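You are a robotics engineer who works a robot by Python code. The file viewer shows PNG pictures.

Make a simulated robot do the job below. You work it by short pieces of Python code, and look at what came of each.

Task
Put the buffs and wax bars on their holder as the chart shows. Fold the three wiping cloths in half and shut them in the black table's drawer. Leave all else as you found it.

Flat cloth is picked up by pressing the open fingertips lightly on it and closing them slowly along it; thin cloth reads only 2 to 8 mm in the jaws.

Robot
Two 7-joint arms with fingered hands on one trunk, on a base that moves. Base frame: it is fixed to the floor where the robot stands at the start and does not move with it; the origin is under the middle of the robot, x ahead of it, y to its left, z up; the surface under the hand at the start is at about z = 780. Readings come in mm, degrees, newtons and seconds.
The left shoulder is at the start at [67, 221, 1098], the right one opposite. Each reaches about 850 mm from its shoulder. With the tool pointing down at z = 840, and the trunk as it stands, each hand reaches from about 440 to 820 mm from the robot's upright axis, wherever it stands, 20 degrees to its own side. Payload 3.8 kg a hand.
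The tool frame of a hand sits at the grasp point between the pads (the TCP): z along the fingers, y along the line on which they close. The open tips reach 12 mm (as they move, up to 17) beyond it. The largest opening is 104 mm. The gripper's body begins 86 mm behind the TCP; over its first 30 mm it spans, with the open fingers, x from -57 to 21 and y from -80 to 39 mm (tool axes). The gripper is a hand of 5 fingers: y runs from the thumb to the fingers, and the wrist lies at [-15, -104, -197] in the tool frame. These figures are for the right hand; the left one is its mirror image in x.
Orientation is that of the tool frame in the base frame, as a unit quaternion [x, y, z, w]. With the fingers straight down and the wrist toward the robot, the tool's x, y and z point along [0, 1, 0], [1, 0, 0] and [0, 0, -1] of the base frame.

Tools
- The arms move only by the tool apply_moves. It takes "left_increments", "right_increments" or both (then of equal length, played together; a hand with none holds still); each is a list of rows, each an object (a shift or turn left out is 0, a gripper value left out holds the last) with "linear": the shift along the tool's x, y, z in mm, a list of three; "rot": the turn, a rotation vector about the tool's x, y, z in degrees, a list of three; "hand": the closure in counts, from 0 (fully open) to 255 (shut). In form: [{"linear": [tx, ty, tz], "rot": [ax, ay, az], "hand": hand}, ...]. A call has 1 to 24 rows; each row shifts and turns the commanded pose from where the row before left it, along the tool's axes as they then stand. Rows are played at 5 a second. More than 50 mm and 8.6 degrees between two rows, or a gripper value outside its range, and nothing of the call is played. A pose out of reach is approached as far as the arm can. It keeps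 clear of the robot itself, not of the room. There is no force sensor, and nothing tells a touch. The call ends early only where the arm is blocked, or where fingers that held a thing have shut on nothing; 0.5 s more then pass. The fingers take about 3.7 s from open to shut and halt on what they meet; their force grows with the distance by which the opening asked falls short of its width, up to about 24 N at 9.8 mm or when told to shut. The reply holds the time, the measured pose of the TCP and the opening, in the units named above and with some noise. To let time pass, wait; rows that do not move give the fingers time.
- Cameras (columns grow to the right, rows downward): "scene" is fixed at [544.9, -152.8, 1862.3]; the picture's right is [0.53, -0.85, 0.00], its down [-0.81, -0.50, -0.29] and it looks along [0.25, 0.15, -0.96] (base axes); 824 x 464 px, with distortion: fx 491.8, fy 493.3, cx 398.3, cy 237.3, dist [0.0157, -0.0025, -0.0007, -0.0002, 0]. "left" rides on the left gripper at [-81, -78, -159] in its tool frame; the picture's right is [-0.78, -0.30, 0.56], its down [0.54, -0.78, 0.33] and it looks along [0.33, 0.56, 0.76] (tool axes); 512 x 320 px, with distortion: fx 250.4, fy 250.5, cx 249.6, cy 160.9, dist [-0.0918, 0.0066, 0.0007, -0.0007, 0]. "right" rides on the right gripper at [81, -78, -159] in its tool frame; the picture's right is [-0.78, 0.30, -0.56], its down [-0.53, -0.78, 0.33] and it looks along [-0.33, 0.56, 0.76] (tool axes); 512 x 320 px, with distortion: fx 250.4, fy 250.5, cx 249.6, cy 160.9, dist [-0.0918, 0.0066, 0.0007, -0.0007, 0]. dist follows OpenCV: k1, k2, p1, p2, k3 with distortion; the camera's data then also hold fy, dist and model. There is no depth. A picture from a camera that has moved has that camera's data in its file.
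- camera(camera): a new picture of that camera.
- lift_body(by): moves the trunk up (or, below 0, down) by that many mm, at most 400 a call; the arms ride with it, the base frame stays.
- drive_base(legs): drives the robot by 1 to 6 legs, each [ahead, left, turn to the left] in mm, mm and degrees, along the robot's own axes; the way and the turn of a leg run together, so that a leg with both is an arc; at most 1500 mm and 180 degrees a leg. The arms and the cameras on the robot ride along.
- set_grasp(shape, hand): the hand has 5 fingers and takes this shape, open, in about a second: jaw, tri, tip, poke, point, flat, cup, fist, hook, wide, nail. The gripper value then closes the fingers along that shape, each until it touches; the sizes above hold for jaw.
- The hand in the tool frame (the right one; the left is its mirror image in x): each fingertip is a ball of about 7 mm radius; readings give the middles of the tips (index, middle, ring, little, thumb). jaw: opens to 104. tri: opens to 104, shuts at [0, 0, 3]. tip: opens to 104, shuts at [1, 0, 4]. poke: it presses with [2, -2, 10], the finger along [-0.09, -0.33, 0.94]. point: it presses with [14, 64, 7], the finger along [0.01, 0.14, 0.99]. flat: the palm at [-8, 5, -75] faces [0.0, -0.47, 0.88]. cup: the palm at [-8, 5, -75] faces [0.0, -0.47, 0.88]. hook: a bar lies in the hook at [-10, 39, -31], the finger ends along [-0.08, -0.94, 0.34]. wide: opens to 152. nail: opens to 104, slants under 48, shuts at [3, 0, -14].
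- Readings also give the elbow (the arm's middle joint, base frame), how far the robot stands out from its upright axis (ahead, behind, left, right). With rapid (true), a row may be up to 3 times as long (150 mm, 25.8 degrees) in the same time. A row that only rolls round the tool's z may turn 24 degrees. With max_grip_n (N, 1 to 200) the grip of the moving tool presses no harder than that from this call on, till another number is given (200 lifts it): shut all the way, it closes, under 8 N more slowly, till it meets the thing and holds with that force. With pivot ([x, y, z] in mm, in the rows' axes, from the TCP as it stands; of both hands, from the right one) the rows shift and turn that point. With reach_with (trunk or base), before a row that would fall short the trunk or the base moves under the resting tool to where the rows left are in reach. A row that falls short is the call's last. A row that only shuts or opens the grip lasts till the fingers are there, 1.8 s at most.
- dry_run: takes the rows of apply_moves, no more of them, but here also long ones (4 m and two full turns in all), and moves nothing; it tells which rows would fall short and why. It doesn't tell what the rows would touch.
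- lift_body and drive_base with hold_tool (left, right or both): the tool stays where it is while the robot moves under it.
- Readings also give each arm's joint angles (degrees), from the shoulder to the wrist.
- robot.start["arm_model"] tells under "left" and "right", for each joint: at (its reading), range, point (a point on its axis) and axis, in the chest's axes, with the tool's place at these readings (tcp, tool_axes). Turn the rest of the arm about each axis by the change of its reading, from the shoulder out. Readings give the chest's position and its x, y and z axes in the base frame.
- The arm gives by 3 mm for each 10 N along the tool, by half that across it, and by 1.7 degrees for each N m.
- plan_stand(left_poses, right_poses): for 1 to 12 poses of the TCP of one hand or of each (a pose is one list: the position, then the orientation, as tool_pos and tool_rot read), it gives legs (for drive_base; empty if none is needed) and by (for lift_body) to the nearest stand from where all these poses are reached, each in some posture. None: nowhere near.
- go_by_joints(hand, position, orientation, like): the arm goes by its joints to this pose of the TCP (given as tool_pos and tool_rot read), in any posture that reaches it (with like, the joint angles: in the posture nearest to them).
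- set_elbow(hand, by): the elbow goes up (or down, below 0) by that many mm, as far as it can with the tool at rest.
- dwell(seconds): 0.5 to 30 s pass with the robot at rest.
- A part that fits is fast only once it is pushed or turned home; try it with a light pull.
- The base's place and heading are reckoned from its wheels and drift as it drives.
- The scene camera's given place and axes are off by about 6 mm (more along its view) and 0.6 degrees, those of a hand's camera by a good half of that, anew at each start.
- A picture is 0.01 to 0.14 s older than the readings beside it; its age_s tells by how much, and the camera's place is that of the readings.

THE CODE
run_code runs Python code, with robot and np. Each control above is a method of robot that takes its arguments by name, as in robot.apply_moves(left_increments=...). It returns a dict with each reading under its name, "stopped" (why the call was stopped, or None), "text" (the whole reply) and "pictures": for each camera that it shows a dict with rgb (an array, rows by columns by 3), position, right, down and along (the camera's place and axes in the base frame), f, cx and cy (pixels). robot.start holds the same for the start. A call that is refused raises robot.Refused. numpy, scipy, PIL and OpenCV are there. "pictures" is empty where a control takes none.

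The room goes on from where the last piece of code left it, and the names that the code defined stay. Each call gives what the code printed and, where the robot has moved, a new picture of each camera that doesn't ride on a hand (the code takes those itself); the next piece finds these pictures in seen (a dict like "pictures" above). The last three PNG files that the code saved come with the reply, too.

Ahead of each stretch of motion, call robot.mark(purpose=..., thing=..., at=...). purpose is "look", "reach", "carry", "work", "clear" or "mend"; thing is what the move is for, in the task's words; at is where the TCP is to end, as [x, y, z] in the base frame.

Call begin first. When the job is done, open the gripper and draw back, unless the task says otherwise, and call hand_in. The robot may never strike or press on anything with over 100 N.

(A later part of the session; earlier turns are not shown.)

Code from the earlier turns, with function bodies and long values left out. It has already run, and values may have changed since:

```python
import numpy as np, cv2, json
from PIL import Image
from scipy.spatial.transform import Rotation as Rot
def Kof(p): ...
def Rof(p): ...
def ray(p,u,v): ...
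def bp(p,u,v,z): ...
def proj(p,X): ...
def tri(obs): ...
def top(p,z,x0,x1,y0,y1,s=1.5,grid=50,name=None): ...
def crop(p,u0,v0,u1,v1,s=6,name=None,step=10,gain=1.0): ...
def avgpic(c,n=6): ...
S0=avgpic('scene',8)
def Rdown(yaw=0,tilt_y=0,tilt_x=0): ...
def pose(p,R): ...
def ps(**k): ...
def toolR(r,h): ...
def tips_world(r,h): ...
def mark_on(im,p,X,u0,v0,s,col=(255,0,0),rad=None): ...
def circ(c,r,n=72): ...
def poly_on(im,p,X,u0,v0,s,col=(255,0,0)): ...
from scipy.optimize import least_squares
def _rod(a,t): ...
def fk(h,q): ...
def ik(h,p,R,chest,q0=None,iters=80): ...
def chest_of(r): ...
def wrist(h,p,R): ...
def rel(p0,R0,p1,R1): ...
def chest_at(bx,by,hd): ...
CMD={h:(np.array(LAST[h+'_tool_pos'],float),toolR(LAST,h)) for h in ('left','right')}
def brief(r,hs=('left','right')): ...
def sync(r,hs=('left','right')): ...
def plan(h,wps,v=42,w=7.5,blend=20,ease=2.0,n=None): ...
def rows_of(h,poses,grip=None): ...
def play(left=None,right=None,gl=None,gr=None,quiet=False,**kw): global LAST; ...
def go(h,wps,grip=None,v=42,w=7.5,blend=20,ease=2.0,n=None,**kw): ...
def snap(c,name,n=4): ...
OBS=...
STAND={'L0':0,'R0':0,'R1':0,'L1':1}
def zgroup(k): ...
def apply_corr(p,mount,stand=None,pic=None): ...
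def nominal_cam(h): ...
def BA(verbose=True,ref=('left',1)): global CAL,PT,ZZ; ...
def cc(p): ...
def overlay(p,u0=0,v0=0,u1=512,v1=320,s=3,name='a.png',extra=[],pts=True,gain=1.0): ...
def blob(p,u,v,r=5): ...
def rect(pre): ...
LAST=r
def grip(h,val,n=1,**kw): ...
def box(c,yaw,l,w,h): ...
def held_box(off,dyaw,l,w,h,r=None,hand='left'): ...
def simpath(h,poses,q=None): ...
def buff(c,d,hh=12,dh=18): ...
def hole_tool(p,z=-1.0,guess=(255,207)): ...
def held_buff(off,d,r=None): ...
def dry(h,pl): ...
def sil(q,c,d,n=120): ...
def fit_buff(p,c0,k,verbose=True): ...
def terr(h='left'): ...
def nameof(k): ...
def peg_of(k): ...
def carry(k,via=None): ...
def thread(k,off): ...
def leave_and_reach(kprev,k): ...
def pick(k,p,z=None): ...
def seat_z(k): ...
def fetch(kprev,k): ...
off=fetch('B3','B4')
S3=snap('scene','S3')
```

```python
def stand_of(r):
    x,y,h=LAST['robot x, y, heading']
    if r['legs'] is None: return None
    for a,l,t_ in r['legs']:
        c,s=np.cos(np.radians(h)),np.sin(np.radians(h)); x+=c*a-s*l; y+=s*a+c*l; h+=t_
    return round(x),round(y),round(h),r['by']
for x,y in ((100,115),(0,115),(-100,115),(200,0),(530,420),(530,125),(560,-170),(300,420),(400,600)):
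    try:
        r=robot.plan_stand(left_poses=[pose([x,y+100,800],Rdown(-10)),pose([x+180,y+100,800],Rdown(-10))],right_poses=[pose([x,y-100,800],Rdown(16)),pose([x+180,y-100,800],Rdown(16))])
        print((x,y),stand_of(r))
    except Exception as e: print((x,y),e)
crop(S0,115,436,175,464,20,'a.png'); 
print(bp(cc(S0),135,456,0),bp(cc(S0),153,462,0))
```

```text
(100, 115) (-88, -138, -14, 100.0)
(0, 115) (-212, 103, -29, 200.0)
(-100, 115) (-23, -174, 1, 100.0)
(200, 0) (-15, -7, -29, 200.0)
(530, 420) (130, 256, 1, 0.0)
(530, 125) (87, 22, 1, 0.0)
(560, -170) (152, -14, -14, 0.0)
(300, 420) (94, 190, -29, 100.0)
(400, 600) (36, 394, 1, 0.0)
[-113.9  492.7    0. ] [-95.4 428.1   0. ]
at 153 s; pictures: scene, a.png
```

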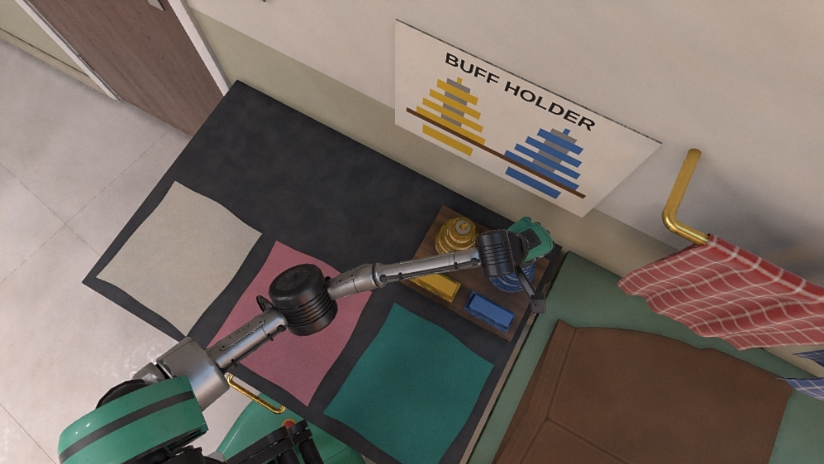

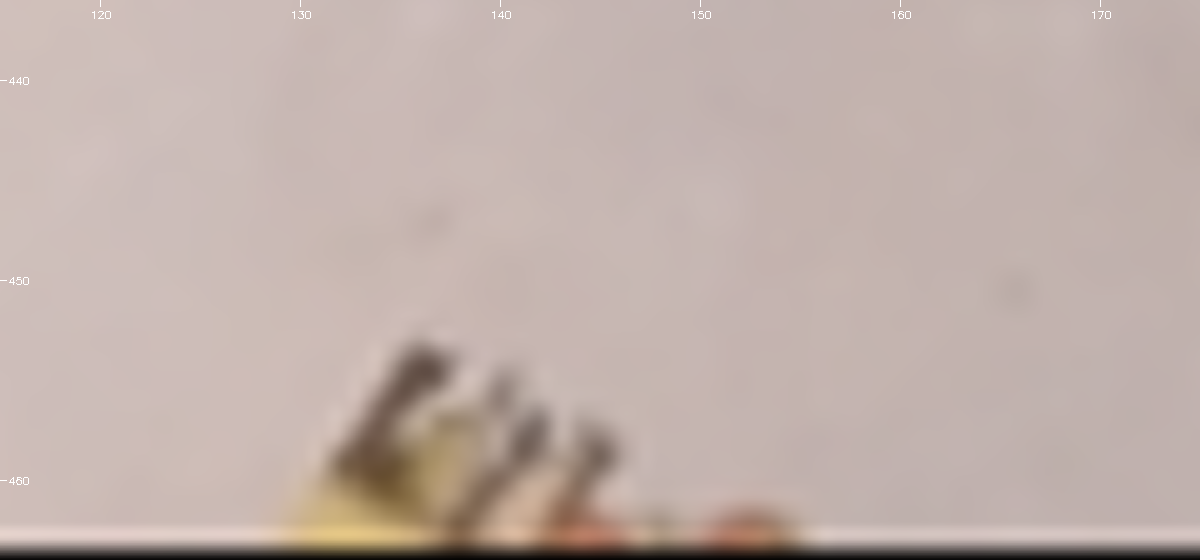

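```python
for x,y in ((-200,115),(-300,115),(-400,115),(-500,115),(-200,300),(-300,-50),(-100,400)):
    r=robot.plan_stand(left_poses=[pose([x,y+100,700],Rdown(-10)),pose([x+300,y+100,800],Rdown(-10))],right_poses=[pose([x,y-100,700],Rdown(16)),pose([x+300,y-100,800],Rdown(16))])
    print((x,y),stand_of(r))
q=cc(S3)
for z in (680,700,720,740): print(z,bp(q,230.3,381.5,z),bp(q,277.5,410.5,z),bp(q,254,397.3,z))
print([bp(q,u,v,779) for u,v in ((81.5,281.5),(200,351),(300,415),(370,460),(237,80),(562,246.5))])
```

```text
(-200, 115) (-401, 380, -29, 0.0)
(-300, 115) (-430, 482, -29, 0.0)
(-400, 115) None
(-500, 115) None
(-200, 300) None
(-300, -50) (-438, 314, -29, 0.0)
(-100, 400) (-343, 176, 1, 0.0)
680 [362.5 180.6 680. ] [370.2  52.3 680. ] [364.3 114.1 680. ]
700 [365.7 175.  700. ] [373.3  48.9 700. ] [367.4 109.6 700. ]
720 [368.9 169.4 720. ] [376.3  45.5 720. ] [370.6 105.1 720. ]
740 [372.1 163.8 740. ] [379.4  42.1 740. ] [373.7 100.7 740. ]
[array([369.6, 561. , 779. ]), array([392.7, 246. , 779. ]), array([403.1,  -8.7, 779. ]), array([ 410.1, -177. ,  779. ]), array([963.4, 593.6, 779. ]), array([1017.1, -299.5,  779. ])]
at 153 s; pictures: scene
```

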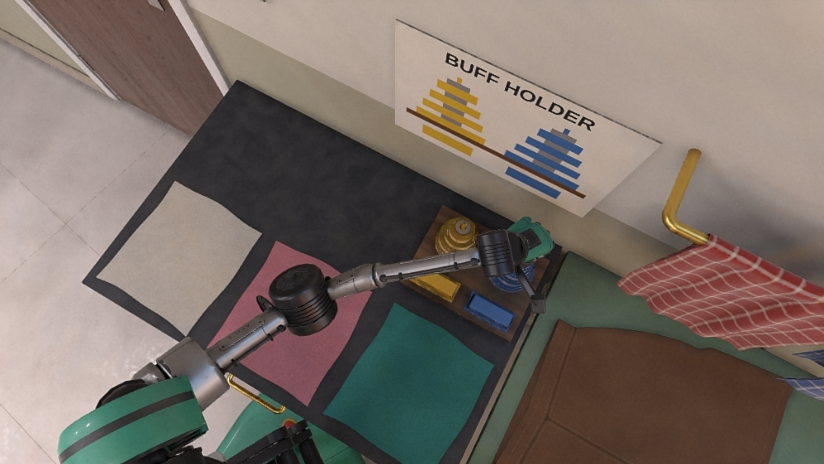

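```python
TY=3.15
ex_=np.array([np.cos(np.radians(TY)),np.sin(np.radians(TY)),0]); ey_=np.array([-ex_[1],ex_[0],0])
print(Rdown(0,0,45).apply([0,0,1]),Rdown(0,0,-45).apply([0,0,1]))
def Rfw(yaw,tilt): return Rdown(yaw,0,-tilt)
for stand in ((-170,-120,3),(-200,-120,3)):
  c=chest_at(*stand)
  for tilt in (35,50):
    q=np.array([20,30,-10,90,20,-30,10.])
    print(stand,tilt)
    for s in (0,75,150,225,300):
        p=np.array([367,110,697.])-s*ex_; q,e,el=ik('left',p,Rfw(TY,tilt),c,q); print('  ',s,q,round(e,1),el,wrist('left',p,Rfw(TY,tilt)))
```

```text
[-0.7  0.  -0.7] [ 0.7  0.  -0.7]
(-170, -120, 3) 35
   0 [ -3.6   5.7  -4.6 108.8 -11.7 -22.2  16.8] 0.1 [-161.1  129.8  809.3] [168.3 114.1 798.7]
   75 [-18.8   4.5  -3.3 119.9 -13.9 -18.2  17. ] 0.0 [-234.7  120.7  831.2] [ 93.4 110.  798.7]
   150 [-34.6   2.   -2.1 128.  -16.4 -10.4  17. ] 0.0 [-302.6  105.2  874. ] [ 18.5 105.8 798.7]
   225 [-50.7  -1.7  -0.9 132.8 -18.3   1.4  16.5] 0.0 [-356.1   83.8  935.2] [-56.4 101.7 798.7]
   300 [-63.  -20.    6.  132.6 -56.9  24.8  48.5] 7.1 [-364.7   -4.4  995.4] [-131.3   97.6  798.7]
(-170, -120, 3) 50
   0 [ -6.4  -2.1   0.5 101.3 -13.1   3.7  11.2] 0.0 [-173.5   92.1  811. ] [148.7 113.  744. ]
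   75 [-20.8  -3.    0.6 111.3 -13.3   8.1  10.9] 0.3 [-242.2   84.   835.3] [ 73.9 108.9 744. ]
   150 [-35.   -4.4   1.  118.1 -13.3  15.7  10.3] 0.0 [-301.8   74.   875.6] [ -1.  104.8 744. ]
   225 [-48.6  -6.    1.4 121.5 -12.9  26.    9.5] 0.0 [-347.7   63.9  926.9] [-75.9 100.6 744. ]
   300 [-60.6  -7.3   2.  121.5 -12.   38.3   8.7] 0.2 [-377.    55.8  980.4] [-150.8   96.5  744. ]
(-200, -120, 3) 35
   0 [  2.3   5.4  -5.1 103.5 -11.2 -22.8  16.6] 0.0 [-161.1  130.   805.9] [168.3 114.1 798.7]
   75 [-12.6   4.8  -3.9 115.8 -13.2 -20.3  16.8] 0.0 [-235.5  123.3  819.9] [ 93.4 110.  798.7]
   150 [-28.2   2.9  -2.7 125.2 -15.6 -14.   16.9] 0.0 [-306.6  110.5  854.3] [ 18.5 105.8 798.7]
   225 [-44.3  -0.4  -1.6 131.3 -17.9  -3.7  16.6] 0.0 [-367.    91.3  909. ] [-56.4 101.7 798.7]
   300 [-59.9  -4.5  -0.4 133.8 -19.    9.9  15.7] 0.0 [-407.4   68.7  976.6] [-131.3   97.6  798.7]
(-200, -120, 3) 50
   0 [ -0.7  -2.2   0.4  96.4 -13.    2.8  10.9] 0.0 [-174.5   93.1  806.3] [148.7 113.  744. ]
   75 [-15.1  -2.8   0.4 107.7 -13.2   5.9  10.7] 0.3 [-245.5   86.3  823.6] [ 73.9 108.9 744. ]
   150 [-29.3  -4.    0.6 115.7 -13.3  12.3  10.2] 0.0 [-309.3   77.   857.8] [ -1.  104.8 744. ]
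   225 [-43.3  -5.5   1.  120.6 -13.   21.6   9.5] 0.0 [-361.2   67.   905.7] [-75.9 100.6 744. ]
   300 [-56.1  -6.9   1.5 122.  -12.3  33.2   8.7] 0.2 [-397.3   58.1  959.8] [-150.8   96.5  744. ]
at 153 s; pictures: none, as the robot has not moved
```

```python
def leg_to(x,y,h):
    x0,y0,h0=LAST['robot x, y, heading']; th=np.radians(h-h0); c,s=np.cos(np.radians(h0)),np.sin(np.radians(h0))
    d=np.array([c*(x-x0)+s*(y-y0),-s*(x-x0)+c*(y-y0)])
    S,C=(np.sin(th)/th,(1-np.cos(th))/th) if abs(th)>1e-4 else (1,0)
    a=np.linalg.solve([[S,-C],[C,S]],d); return [float(a[0]),float(a[1]),float(h-h0)]
for x,y in ((50,-200),(0,-110),(100,-300)):
    r=robot.plan_stand(left_poses=[pose([x,y+100,700],Rdown(-10)),pose([x+300,y+100,800],Rdown(-10))],right_poses=[pose([x,y-100,700],Rdown(16)),pose([x+300,y-100,800],Rdown(16))])
    print((x,y),stand_of(r))
p,R=CMD['left']; robot.mark(purpose='clear',thing=nameof('B4'),at=[850,-195,972])
r=grip('left',140,quiet=True)
r=go('left',[([p[0],p[1],968],R),([850,-195,972],R)],blend=18,v=30)
Lz=snap('left','Lz'); Image.fromarray(Lz['rgb']).resize((1536,960),Image.LANCZOS).save('a.png')
print(leg_to(-190,-110,3))
```

```text
(50, -200) (-8, 161, -44, 0.0)
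(0, -110) (-176, 168, -14, 100.0)
(100, -300) (21, 59, -44, 0.0)
t=156.4 stopped=None
 left pos [ 850.6 -195.5  971.8] err [ 0.6 -0.5 -0.2] rot err [-0.  -0.2  0.1] gap 46.3 elbow [599.9, 108.2, 1021.0] q [80.7, 24.5, -41.5, 74.2, 35.8, -88.3, 31.2]
[-315.70047171517376, -173.02123222862755, 32.1]
at 156 s; pictures: scene, a.png
```

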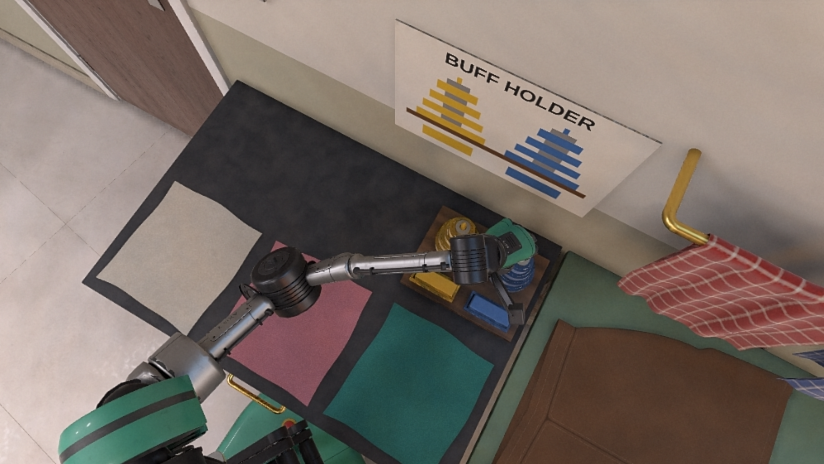

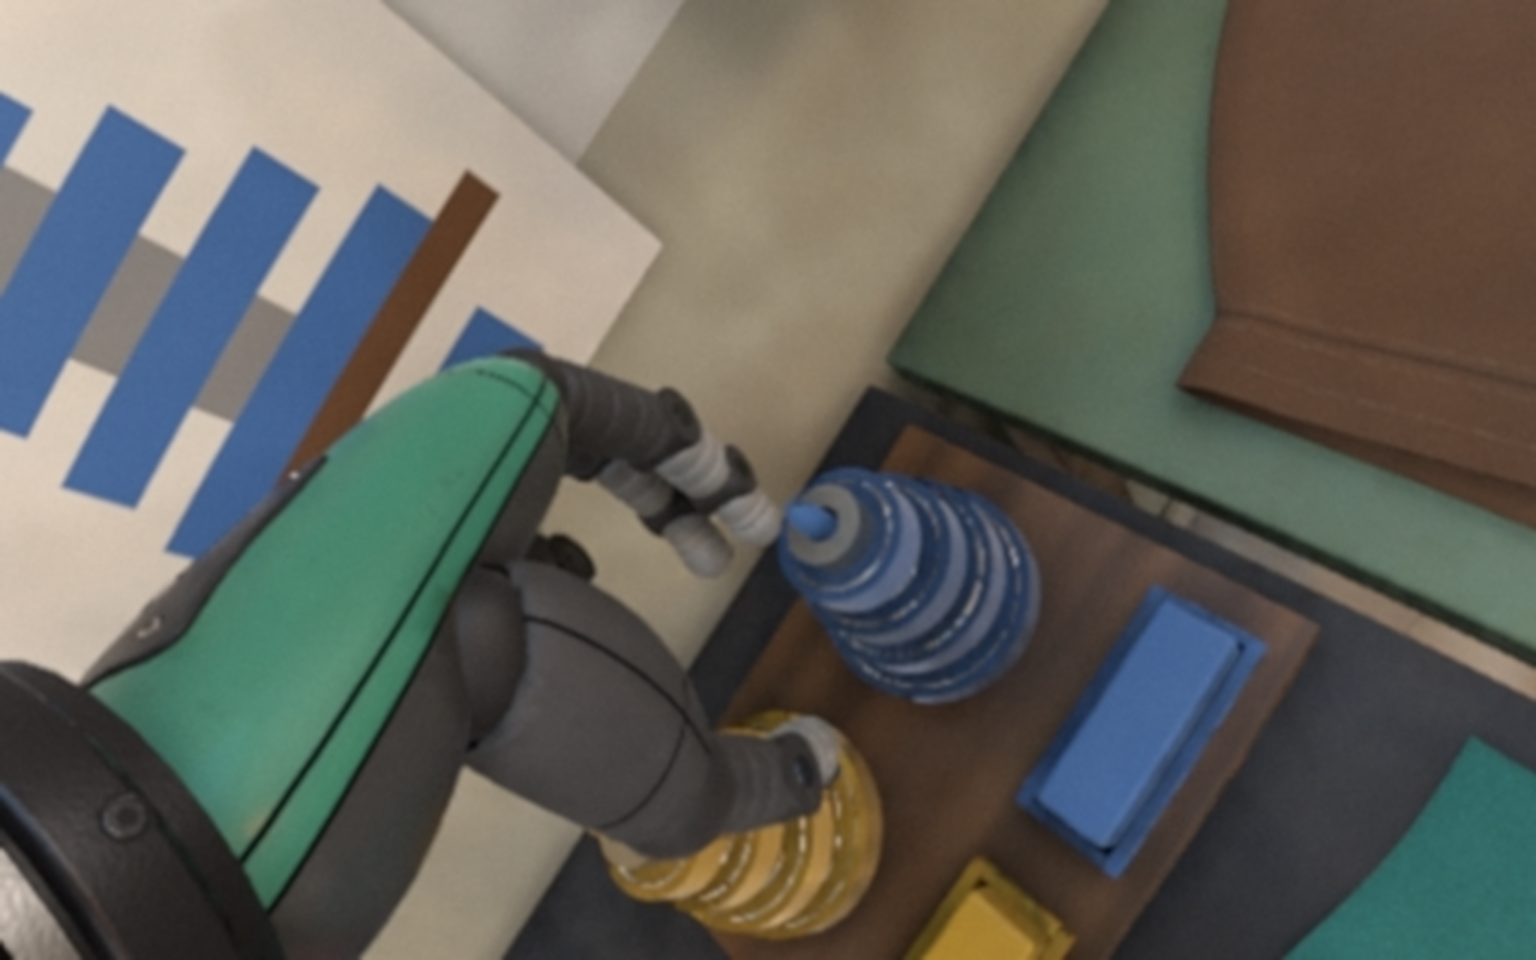

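```python
def probe(x,y,h,rad=570):
    Rz=Rot.from_euler('z',h,degrees=True); L=[];Rr=[]
    for s,lst in ((1,L),(-1,Rr)):
        for a in (-10,70,125):
            v=np.array([67+rad*np.cos(np.radians(a)),s*(221+rad*np.sin(np.radians(a))),880])
            lst.append(pose(Rz.apply(v)+[x,y,0],Rdown(h+s*a)))
    return stand_of(robot.plan_stand(left_poses=L,right_poses=Rr))
for s in ((-190,-110,3),(-260,-160,3),(-190,115,3),(-190,300,3),(-350,-110,3)): print(s,probe(*s))
```

```text
(-190, -110, 3) (-154, -101, 1, 0.0)
(-260, -160, 3) (-256, -130, 1, 0.0)
(-190, 115, 3) (-212, 103, 1, 0.0)
(-190, 300, 3) (-205, 270, 1, 0.0)
(-350, -110, 3) (-321, -94, 1, 0.0)
at 156 s; pictures: scene
```

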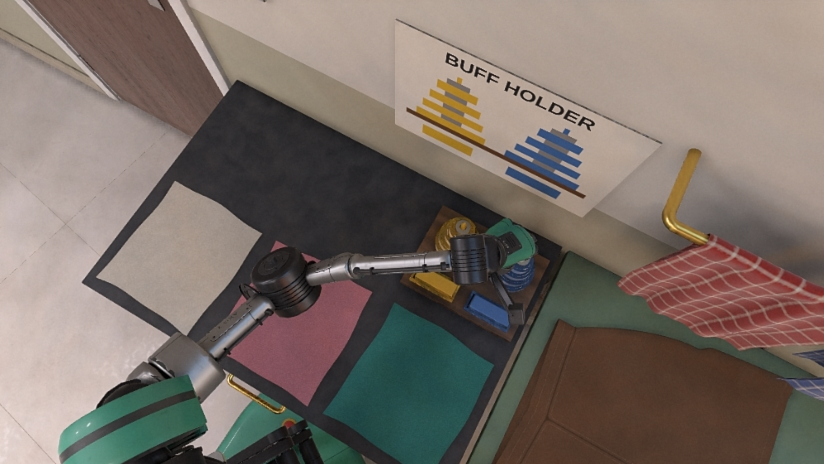

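```python
robot.mark(purpose='reach',thing="black table's drawer",at=[520,120,972])
r=robot.drive_base(legs=[leg_to(-175,-110,3.5)]); LAST=r; print(r['text']); sync(r)
L20=snap('left','L20'); R20=snap('right','R20'); S4=snap('scene','S4')
overlay(L20,name='a.png'); overlay(R20,name='b.png',gain=1.0); crop(S4,390,195,570,350,6,'c.png')
```

```text
clock: 159.4
left_tool_pos: [517.0, 114.2, 970.7]
left_tool_rot: [0.655, 0.756, 0.0, 0.0]
left_finger_gap: 46.3
left_shape: tri
left_fingertips: [[-8.1, 29.9, 3.7], [9.6, 29.5, 3.6], [25.0, -6.7, -56.1], [35.5, -9.4, -62.6], [-0.2, -31.4, 2.2]]
left_joint angles: [80.8, 24.4, -41.4, 73.9, 36.0, -88.3, 31.1]
left_elbow: [140.0, 231.0, 1020.9]
right_tool_pos: [358.3, -293.4, 919.1]
right_tool_rot: [0.682, 0.731, 0.001, 0.0]
right_finger_gap: 103.7
right_shape: jaw
right_fingertips: [[5.6, 57.0, 3.1], [-11.0, 58.9, 3.4], [-28.9, 58.5, 0.4], [-42.8, 56.4, -19.0], [0.1, -59.6, 2.4]]
right_joint angles: [47.8, 49.4, -25.3, 125.4, 43.1, -95.8, 42.3]
right_elbow: [71.0, -535.1, 952.1]
trunk travel left (down, up): [-180.0, 276.0]
robot x, y, heading: [-166.5, -115.6, 3.9]
stands out: [760.0, 370.0, 400.0, 510.0]
chest position: [-138.0, -114.5, 1104.8]
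chest axes: [[0.9773, 0.0718, -0.1993], [-0.0733, 0.9973, -0.0001], [0.1988, 0.0147, 0.9799]]
at 159 s; pictures: scene, a.png, b.png, c.png
```

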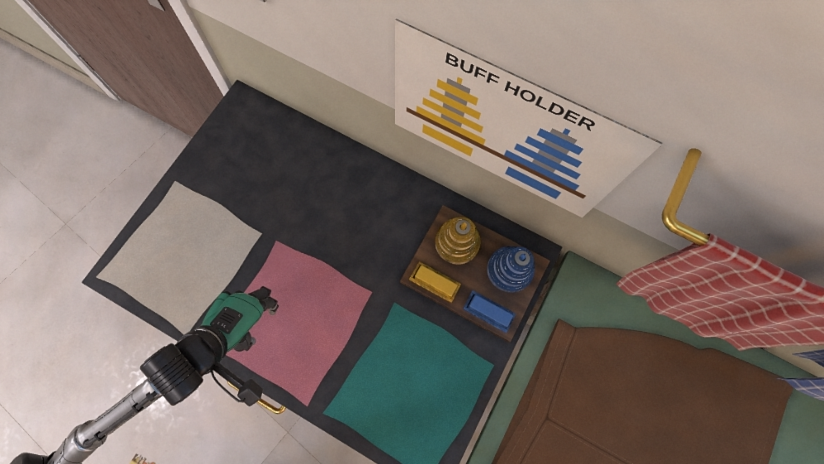

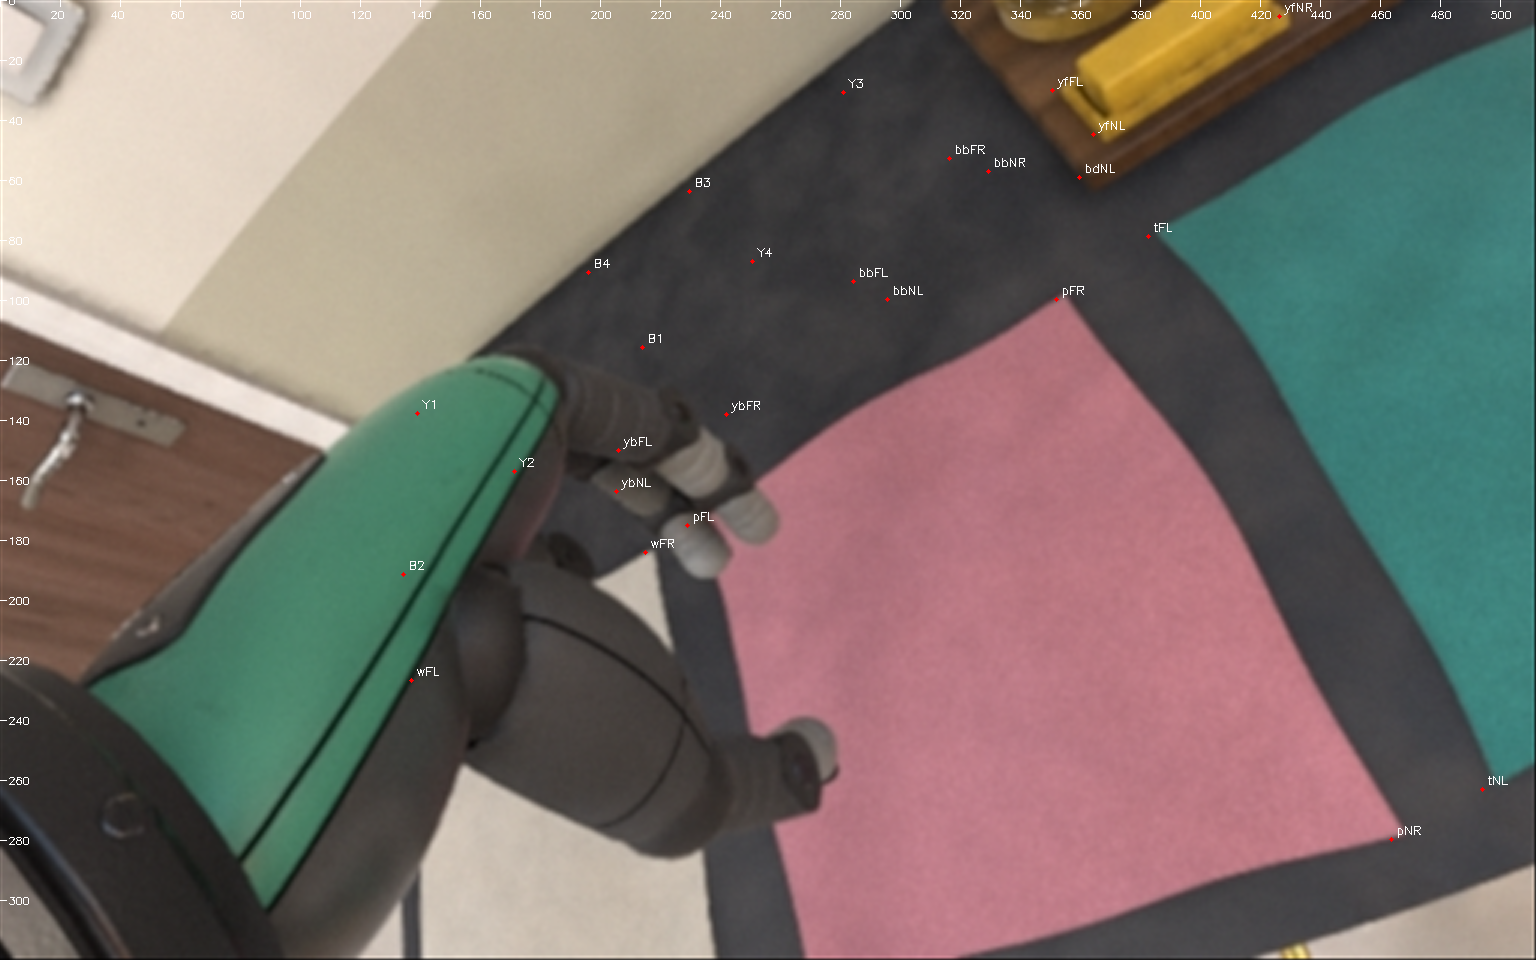

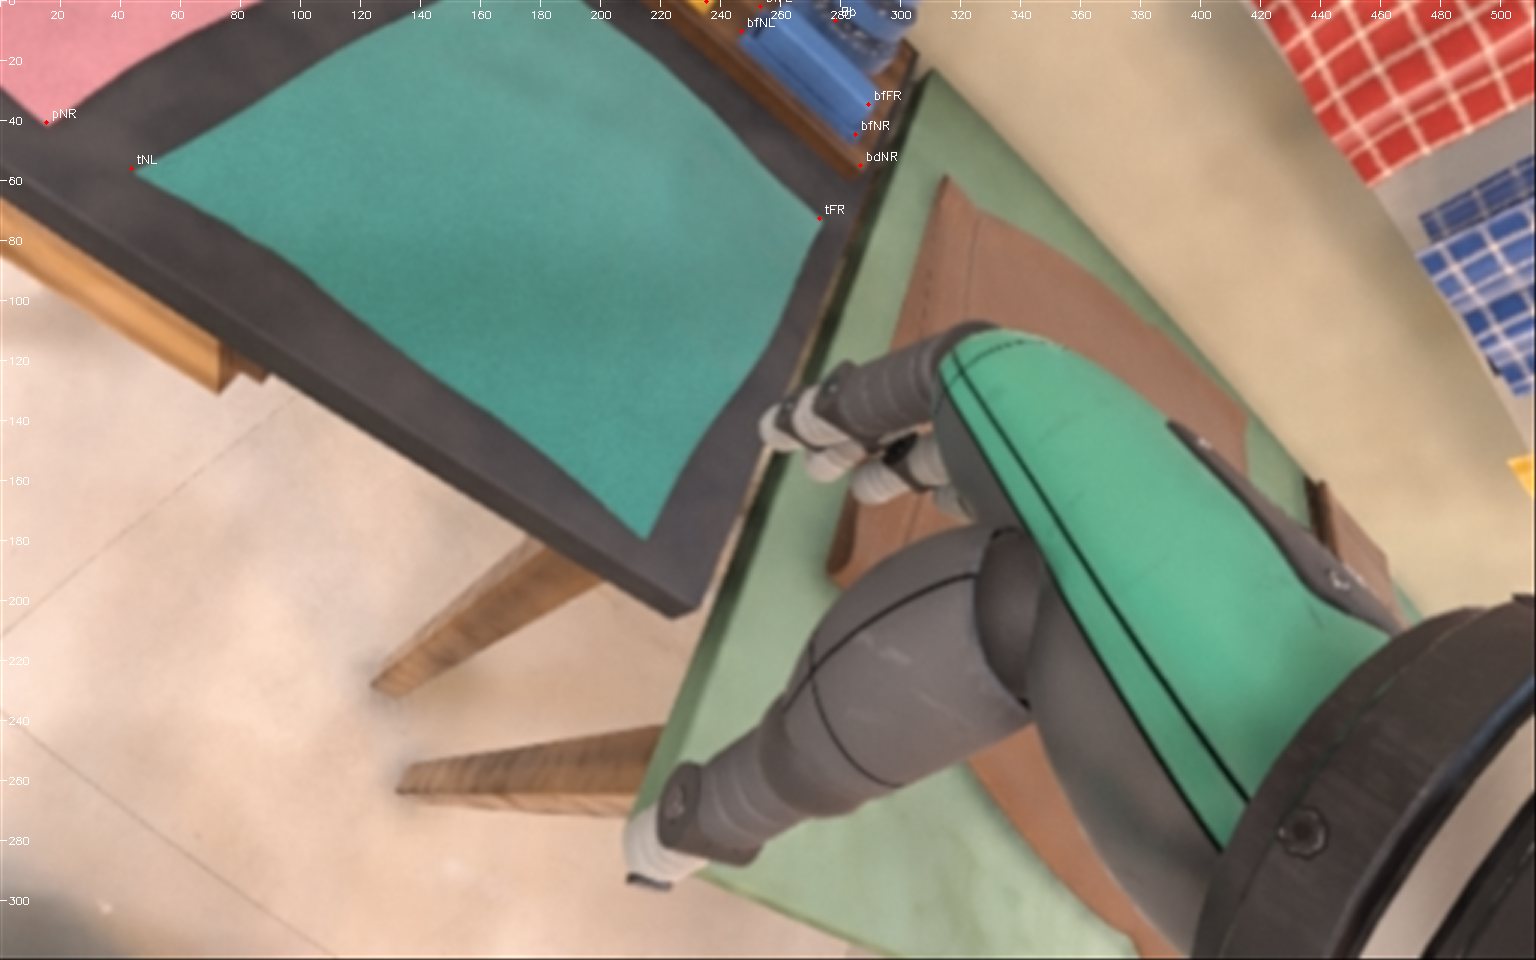

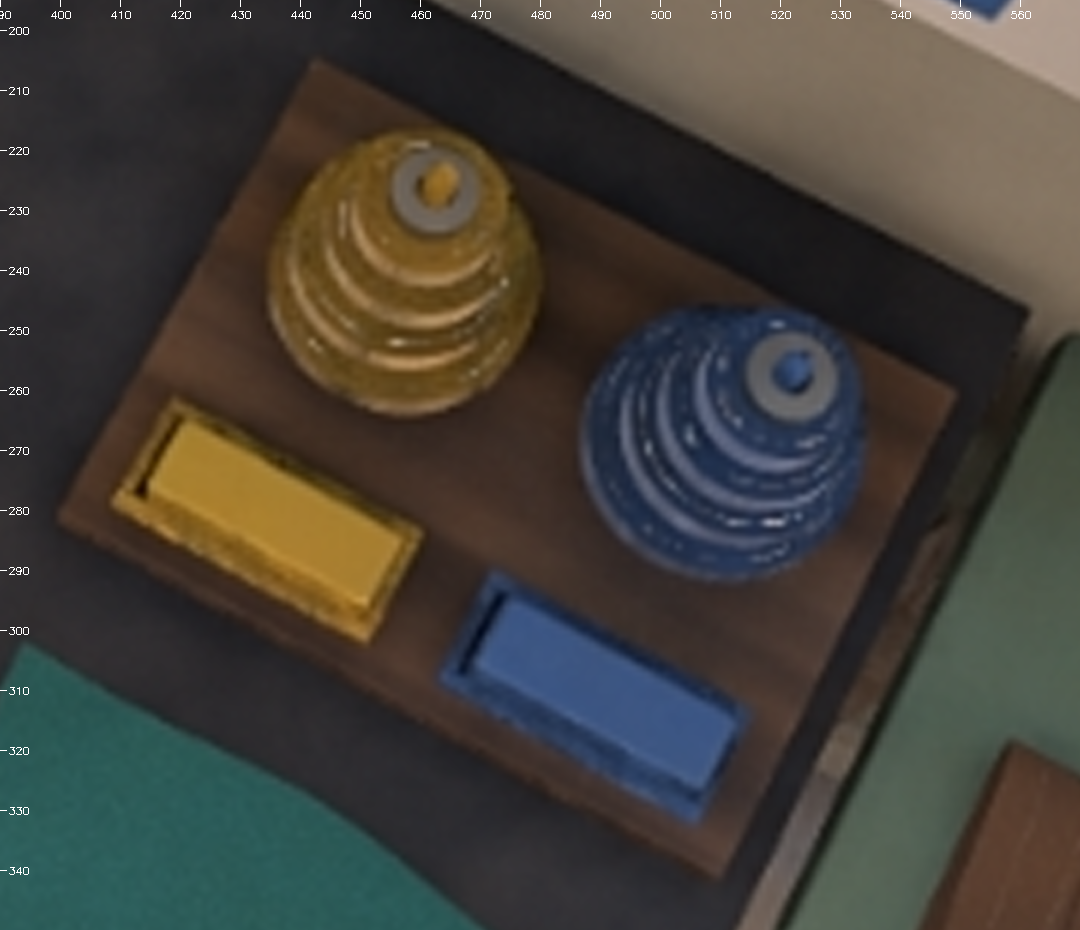

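```python
def corner(p,u,v,w=4):
    g=cv2.cvtColor(p['rgb'],cv2.COLOR_RGB2GRAY).astype(np.float32); c=np.array([[[u,v]]],np.float32)
    cv2.cornerSubPix(g,c,(w,w),(-1,-1),(3,30,.01)); return round(float(c[0,0,0]),2),round(float(c[0,0,1]),2)
OBS['L20']={k:corner(L20,*uv) for k,uv in {'tFL':(385.5,77),'pFR':(354.5,98),'pNR':(468,277.5),'tNL':(497.5,260),'wFR':(218,183)}.items()}; STAND['L20']=2
OBS['R20']={k:corner(R20,*uv) for k,uv in {'pNR':(15.5,42),'tNL':(44.5,57.5),'tFR':(274,73.5),'tNR':(215,180)}.items()}; STAND['R20']=2
print(OBS['L20'],OBS['R20'])
BA()
def armcam(p,stand):
    return apply_corr(p,CAL[p['cam']],CAL.get((p['cam'],stand)))
def toArm(h,X,stand):
    s=CAL.get((h,stand))
    if s is None: return np.array(X,float)
    Rs=Rot.from_rotvec(np.radians(s[3:])); c=np.array([500,100,900.]); return c+Rs.inv().apply(np.array(X,float)-s[:3]-c)
E0=np.array([395.5,112,779.])
def tab(X): d=np.array(X)-E0; return np.array([d@ex_,d@ey_,np.array(X)[2]])
def untab(a,b,z): return np.r_[(E0+a*ex_+b*ey_)[:2],z]
def bpx(q,u,v,a):
    o,d=ray(q,u,v); return o+d*((E0+a*ex_-o)@ex_)/(d@ex_)
q=armcam(R20,2)
print('table corner',tab(bp(q,233,201,779)),tab(bpx(q,225,206,0)))
for a in (0,10,20,30): print(a,tab(bpx(q,73,131,a)),tab(bpx(q,73,112,a)))
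print('green',bp(q,207,279,779),bp(q,300,319,779)); print(PT['tNR'])
crop(R20,0,40,130,150,10,'a.png')
```

```text
{'tFL': (385.36, 77.49), 'pFR': (354.7, 98.1), 'pNR': (467.77, 277.65), 'tNL': (499.09, 261.16), 'wFR': (217.56, 183.23)} {'pNR': (15.69, 41.8), 'tNL': (44.58, 57.38), 'tFR': (274.49, 73.84), 'tNR': (214.83, 179.84)}
scene [-1.67 -4.76  7.09  0.11  0.08 -0.86] +- [4.2  4.32 2.98 0.22 0.22 0.17]
left [-0.43 -0.24  0.64  0.41  0.09  0.19] +- [0.74 0.81 1.47 0.18 0.15 0.16]
right [-0.43  4.45  0.59 -0.08 -0.34 -0.06] +- [1.14 1.22 1.98 0.24 0.22 0.24]
('left', 0) [-1.52  2.72 -0.14  0.03 -0.05  0.39] +- [1.98 1.96 0.66 0.14 0.14 0.26]
L0 [-0.06  0.11 -0.29  0.1  -0.07  0.06] +- [0.98 0.99 0.88 0.18 0.17 0.19]
('right', 0) [-1.05  0.27 -0.11  0.04 -0.01  0.63] +- [2.22 2.05 1.75 0.14 0.14 0.32]
R0 [-0.04  0.24  0.02  0.08  0.01  0.04] +- [0.86 0.91 0.89 0.16 0.16 0.16]
R1 [ 0.   -0.22 -0.04 -0.02 -0.01  0.04] +- [0.87 0.91 0.9  0.15 0.15 0.15]
L1 [ 0.1  -0.15  0.09 -0.12 -0.03 -0.08] +- [0.76 0.78 0.68 0.14 0.15 0.12]
L2 [ 0.31 -0.24  0.29 -0.08  0.07 -0.  ] +- [0.76 0.74 0.69 0.15 0.16 0.13]
L4 [-0.17 -0.06  0.79 -0.03 -0.05 -0.02] +- [0.85 0.87 0.81 0.15 0.17 0.15]
L6 [-0.23  0.03 -1.01 -0.07  0.09 -0.07] +- [0.84 0.86 0.87 0.16 0.17 0.15]
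('left', 2) [-0.81  3.69  0.15  0.03 -0.03 -0.05] +- [1.94 1.86 0.66 0.14 0.15 0.24]
L20 [-0.03  0.14  0.31  0.1  -0.05 -0.  ] +- [0.98 0.99 0.88 0.18 0.18 0.19]
('right', 2) [ 1.31  2.14 -0.88  0.03  0.01  0.09] +- [2.73 2.56 1.96 0.15 0.15 0.34]
R20 [ 0.05  0.08 -0.14  0.03  0.03  0.02] +- [0.99 0.99 0.97 0.19 0.18 0.19]
zhub [808.02] +- [1.58]
zcloth [780.7] +- [1.6]
zbar [806.76] +- [1.64]
zframe [804.81] +- [1.56]
ztip [927.05] +- [1.42]
zboard [797.05] +- [1.59]
S0 rms 0.24 {}
L0 rms 0.29 {}
R0 rms 0.37 {}
R1 rms 0.37 {}
L1 rms 0.59 {'yfNL': 1.7, 'tFL': 1.1}
L2 rms 0.37 {}
L4 rms 0.33 {}
L6 rms 0.15 {}
L20 rms 0.21 {}
R20 rms 0.09 {}
table corner [   3.6 -446.4  779. ] [   0.  -446.2  758.8]
0 [  -0.  -217.2  702.6] [   0.  -217.5  756.7]
10 [  10.  -209.6  676. ] [  10.  -209.9  734. ]
20 [  20.  -201.9  649.3] [  20.  -202.3  711.2]
30 [  30.  -194.3  622.7] [  30.  -194.7  688.5]
green [ 319.6 -346.   779. ] [ 329.7 -502.4  779. ]
[ 433.  -295.5  780.7]
at 159 s; pictures: a.png
```

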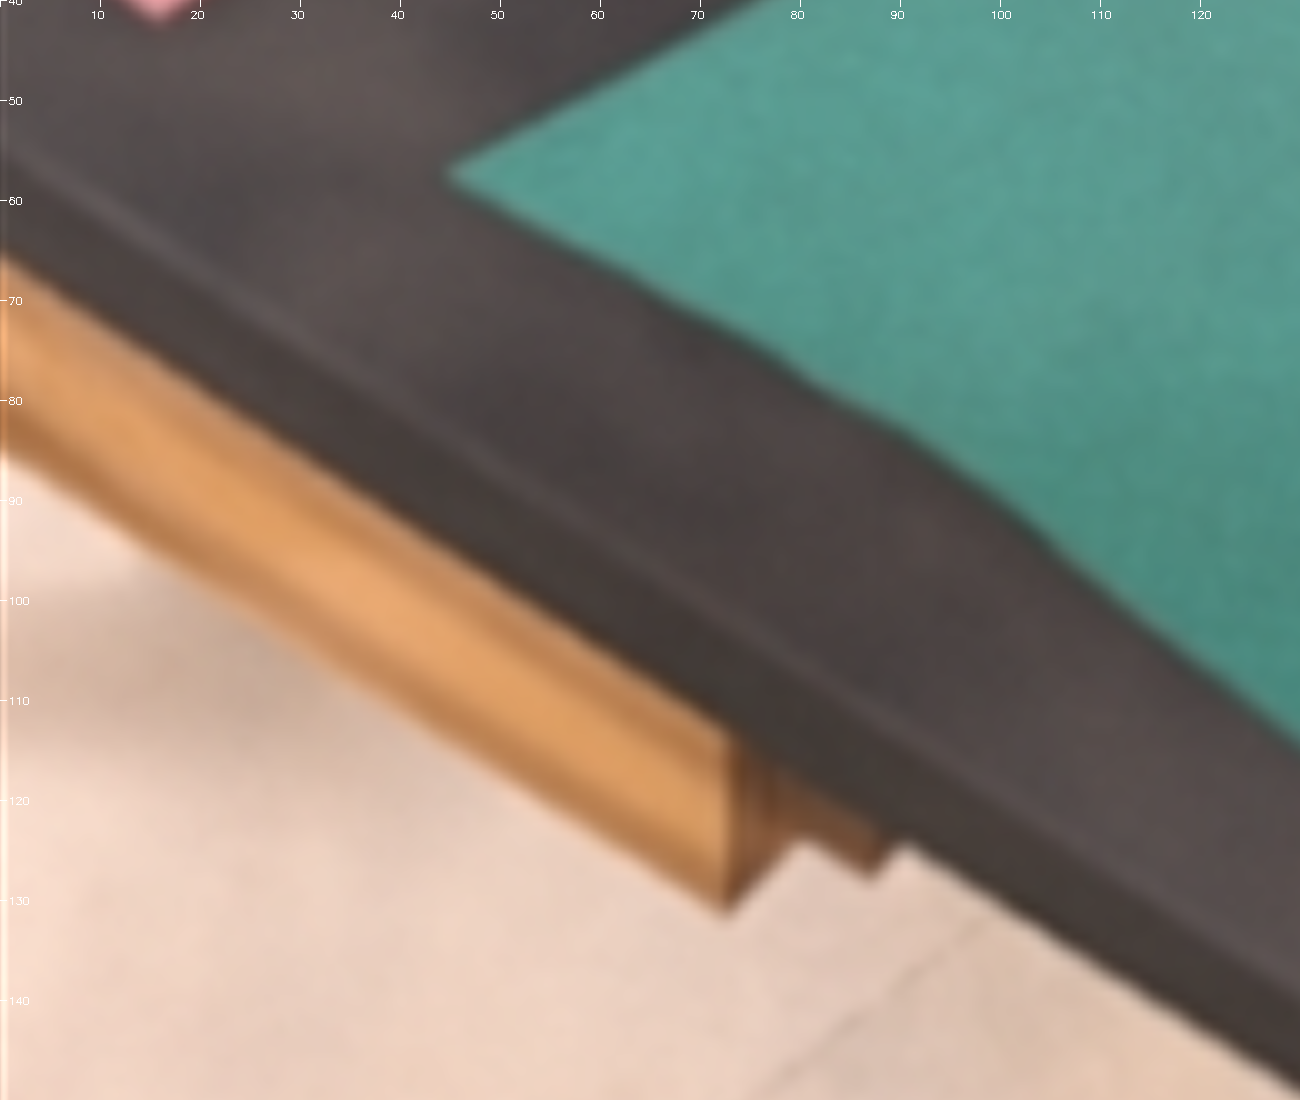

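```python
CUR=2
Rh=Rfw(TY,45); H=toArm('left',untab(-28.5,0,697),CUR); pre=H-Rh.apply([0,0,65]); print(H,pre)
pl=plan('left',[([350,110,875],Rfw(TY,28)),(pre+[-12,0,35],Rh),(pre,Rh)],blend=30)
simpath('left',pl)
if dry('left',pl):
    robot.mark(purpose='reach',thing="drawer's handle",at=[float(x) for x in H])
    r=play(left=pl,gl=150); L21=snap('left','L21'); overlay(L21,name='a.png')
```

```text
[367.7 106.5 696.9] [321.9 104.  742.9]
 sim: min elbow z 898 max err 0.3 q [  7.6  51.4 -42.9 119.5 -56.9 -48.6  98.2] elbow [-123.   324.3  898. ]
t=162.0 stopped=None
 left pos [321.5 103.6 743.3] err [-0.4 -0.4  0.4] rot err [-0.1 -0.  -0.2] gap 41.3 elbow [-122.9, 325.1, 898.8] q [7.8, 51.6, -43.1, 119.6, -56.9, -48.7, 98.3]
at 162 s; pictures: scene, a.png
```

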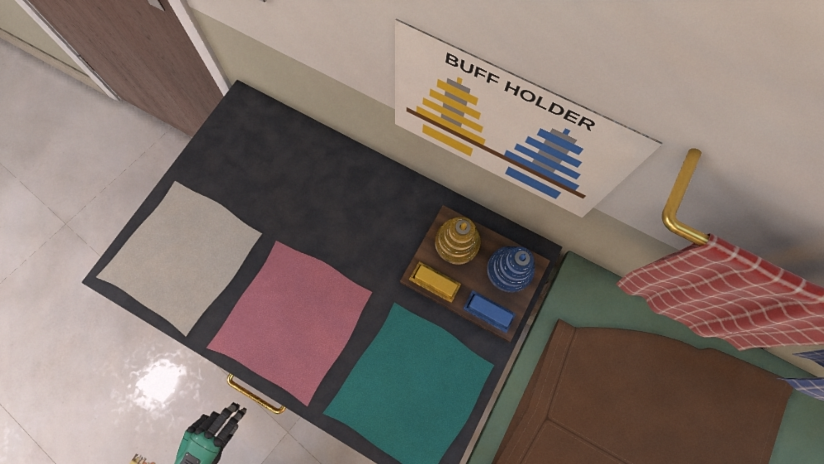

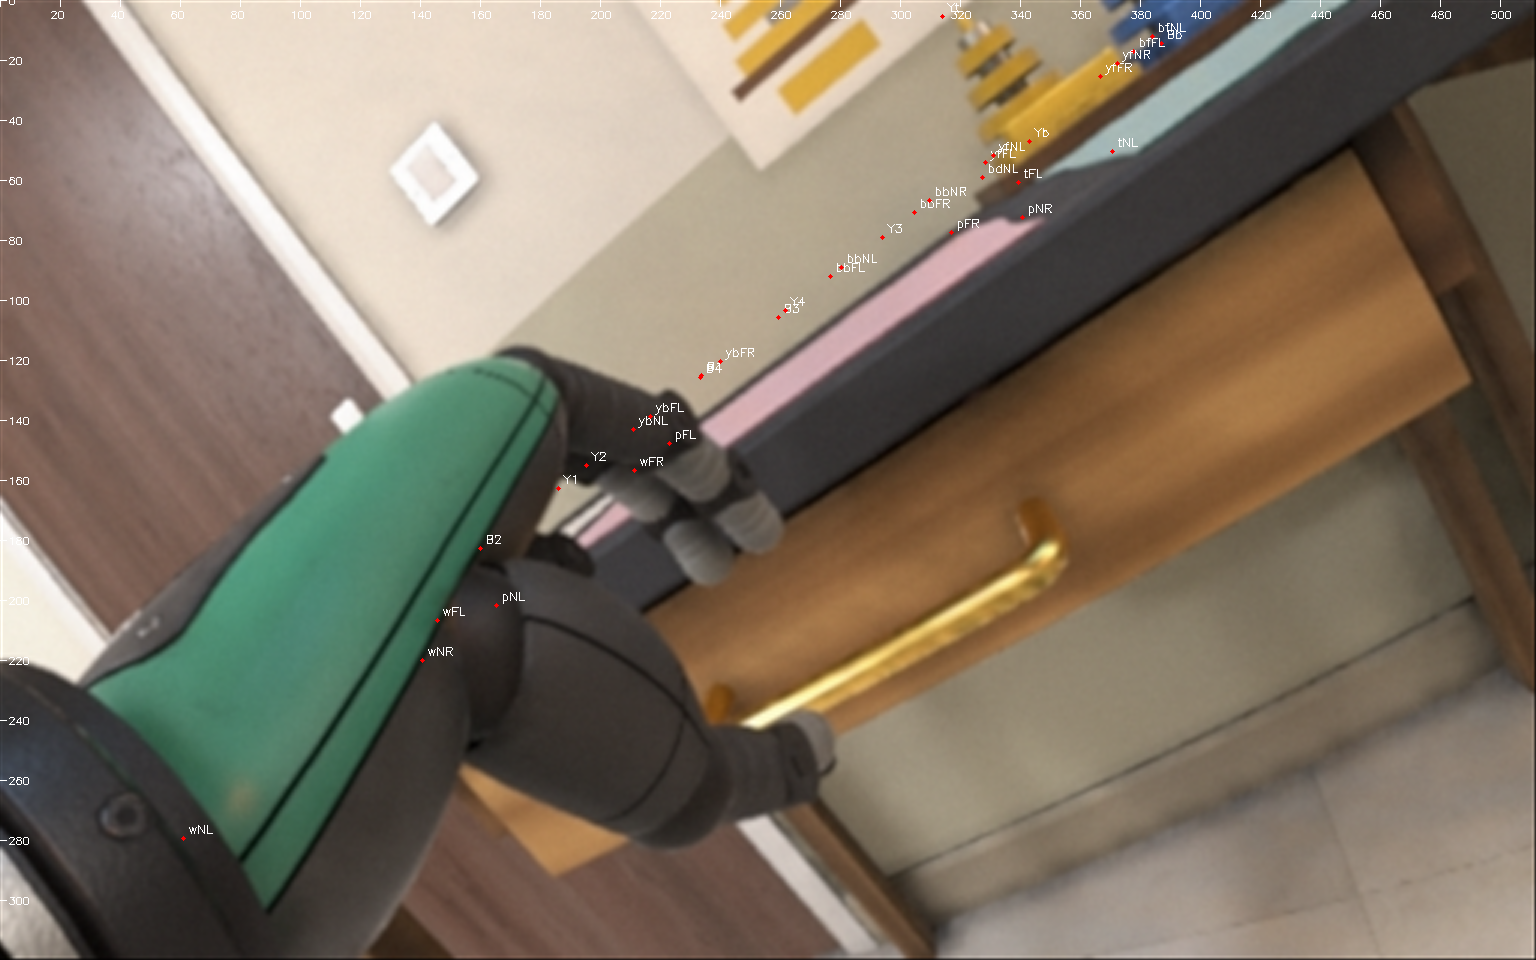

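```python
OBS['L21']={'pNR':(349,72.6),'tNL':(380,50.8),'Yt':(319.5,6.2)}; STAND['L21']=2
crop(L21,230,0,500,260,5,'a.png')
q=armcam(L21,2); qs=cc(S0)
print(proj(q,[PT['pNR'],PT['tNL'],PT['Yt']]))
# bar: plane from scene (two points) with rays from the hand camera
def plane_of(c,a,b):
    o,d1=ray(c,*a); _,d2=ray(c,*b); n=np.cross(d1,d2); return o,n/np.linalg.norm(n)
o1,n1=plane_of(qs,(234,385),(272,409))
for uv in ((255,238),(300,213),(340,191)):
    o,d=ray(q,*uv); X=o+d*((o1-o)@n1)/(d@n1); print(uv,X,tab(X))
X,e=tri([(q,490,126.5),(armcam(R20,2),72.5,131.5)]); print('front corner',tab(X),e)
for uv in ((344,170),(239.5,233),(185,292),(451,50)): print(uv,tab(bpx(q,*uv,tab(X)[0])))
```

```text
[[344.   70. ]
 [374.   47.8]
 [315.1   4.5]]
(255, 238) [364.7 149.4 699.9] [-28.7  39.  699.9]
(300, 213) [367.4  95.  699.7] [-29.  -15.4 699.7]
(340, 191) [369.4  52.5 699. ] [-29.3 -57.9 699. ]
front corner [  13.8 -206.6  656.8] [3.1382331694579855, 3.1382331694580663]
(344, 170) [ 13.8 -69.1 696.8]
(239.5, 233) [ 13.8  75.2 695.8]
(185, 292) [ 13.8 210.5 658. ]
(451, 50) [  13.8 -210.5  739.4]
at 162 s; pictures: a.png
```

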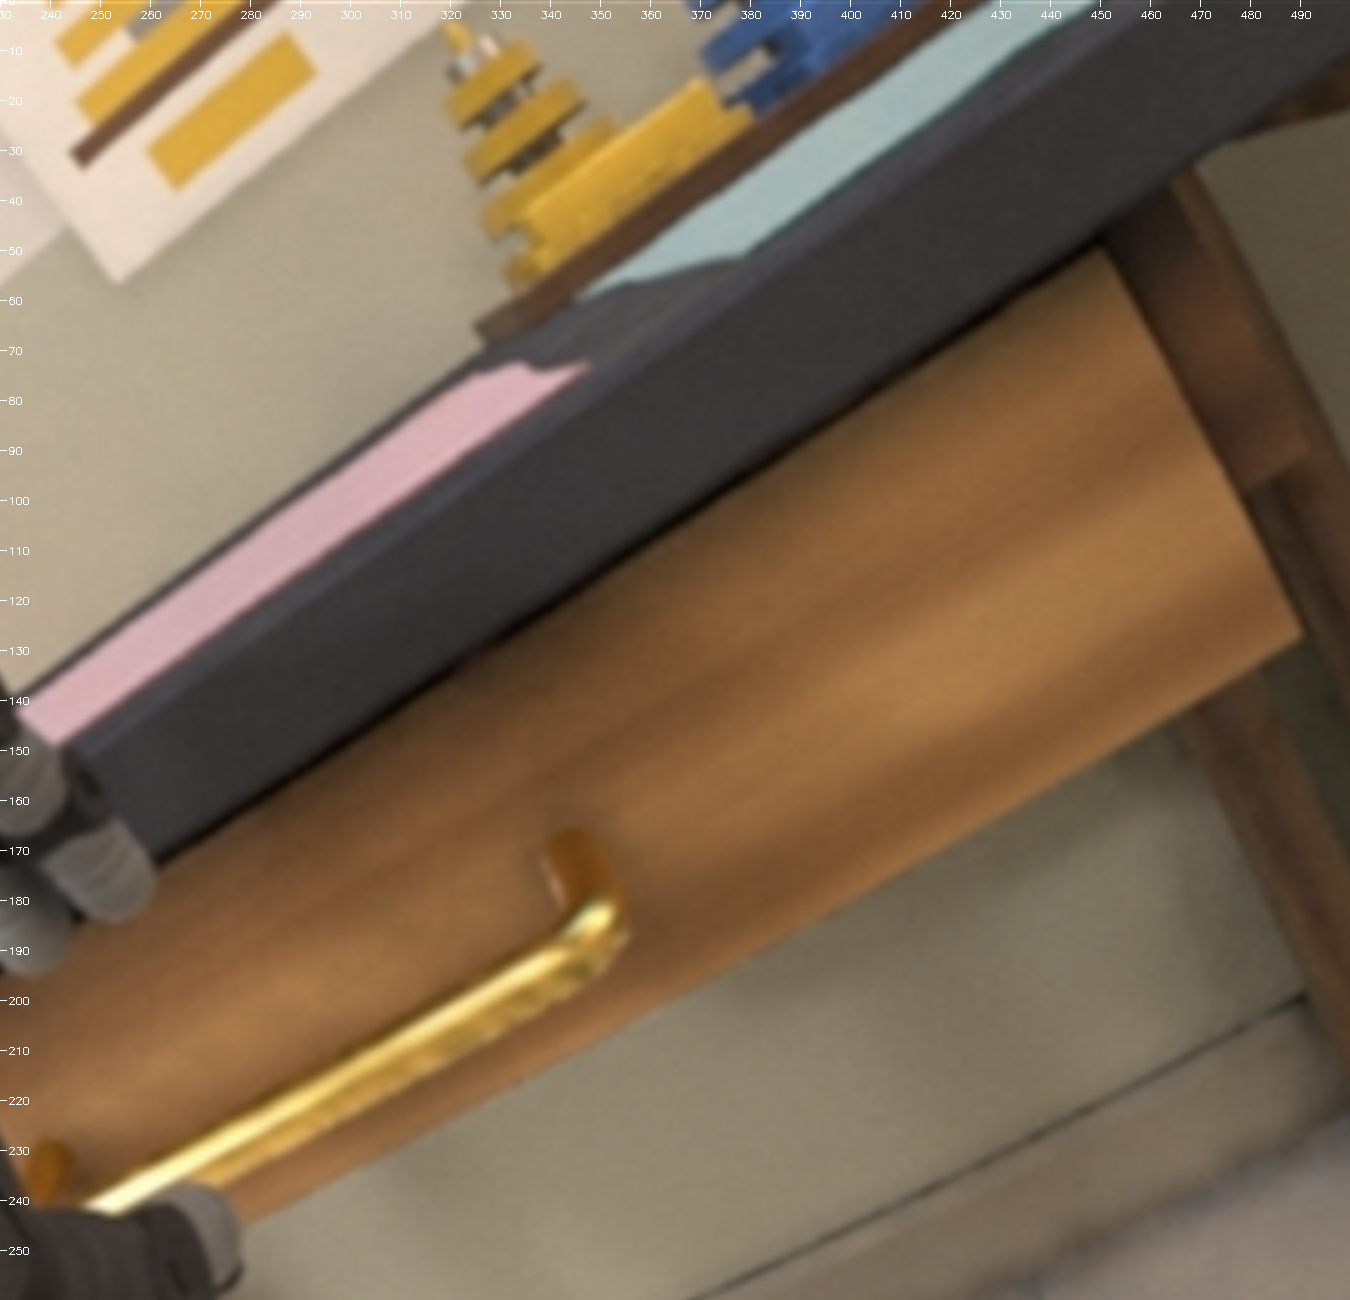

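```python
del OBS['L21']
def local_fit(p,obs,stand,sp=3,sr=1.0,lines=[]):
    base=armcam(p,stand)
    def cam(x): return apply_corr(base,np.zeros(6),None,x)
    def f(x):
        c=cam(x); out=[x/np.array([sp]*3+[sr]*3),((proj(c,[X for X,uv in obs])-np.array([uv for X,uv in obs]))/0.7).ravel()]
        return np.concatenate(out)
    s=least_squares(f,np.zeros(6)); print('local',np.round(s.x,2),np.round(s.fun[6:]*.7,1)); return cam(s.x)
def world_to_told(p,cfit,X):
    """a world point as the arm would reckon it near the pose of picture p"""
    loc=Rof(cfit)@(np.array(X)-cfit['position']); c=cc(p); return Rof(c).T@loc+c['position']
ql=local_fit(L21,[(PT['pNR'],(349,72.6)),(PT['tNL'],(379.8,50.8)),(PT['Yt'],(319.8,6.0)),(PT['tFL'],(344.5,60.3)),(PT['bdNL'],(331.5,59.5))],2)
for uv in ((255,238),(300,213),(340,191)):
    o,d=ray(ql,*uv); X=o+d*((o1-o)@n1)/(d@n1); print(uv,X,tab(X))
X,e=tri([(ql,490.5,126.8),(armcam(R20,2),72.5,131.5)]); print('front corner',tab(X),e)
for uv in ((344,170),(239.5,233),(185,292),(451,50)): print(uv,tab(bpx(ql,*uv,tab(X)[0])))
print('edge bottom',tab(bpx(ql,360,107.5,0)),tab(bpx(ql,360,72,0)))
```

```text
local [ 0.4  1.6  2.8 -0.8 -0.3  0.3] [-0.  -0.2 -0.3 -0.1 -0.6 -0.5  0.1  0.8  0.8 -0. ]
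(255, 238) [365.  150.5 702.1] [-28.3  40.1 702.1]
(300, 213) [367.8  96.1 702.7] [-28.5 -14.4 702.7]
(340, 191) [369.9  53.6 702.7] [-28.8 -56.9 702.7]
front corner [  13.1 -206.7  662.1] [1.3752202482249316, 1.3752202482249856]
(344, 170) [ 13.1 -68.  701.3]
(239.5, 233) [ 13.1  75.8 698. ]
(185, 292) [ 13.1 210.5 658.3]
(451, 50) [  13.1 -207.6  745.7]
edge bottom [  -0.  -111.9  750.5] [   0.  -128.1  777.3]
at 162 s; pictures: none, as the robot has not moved
```

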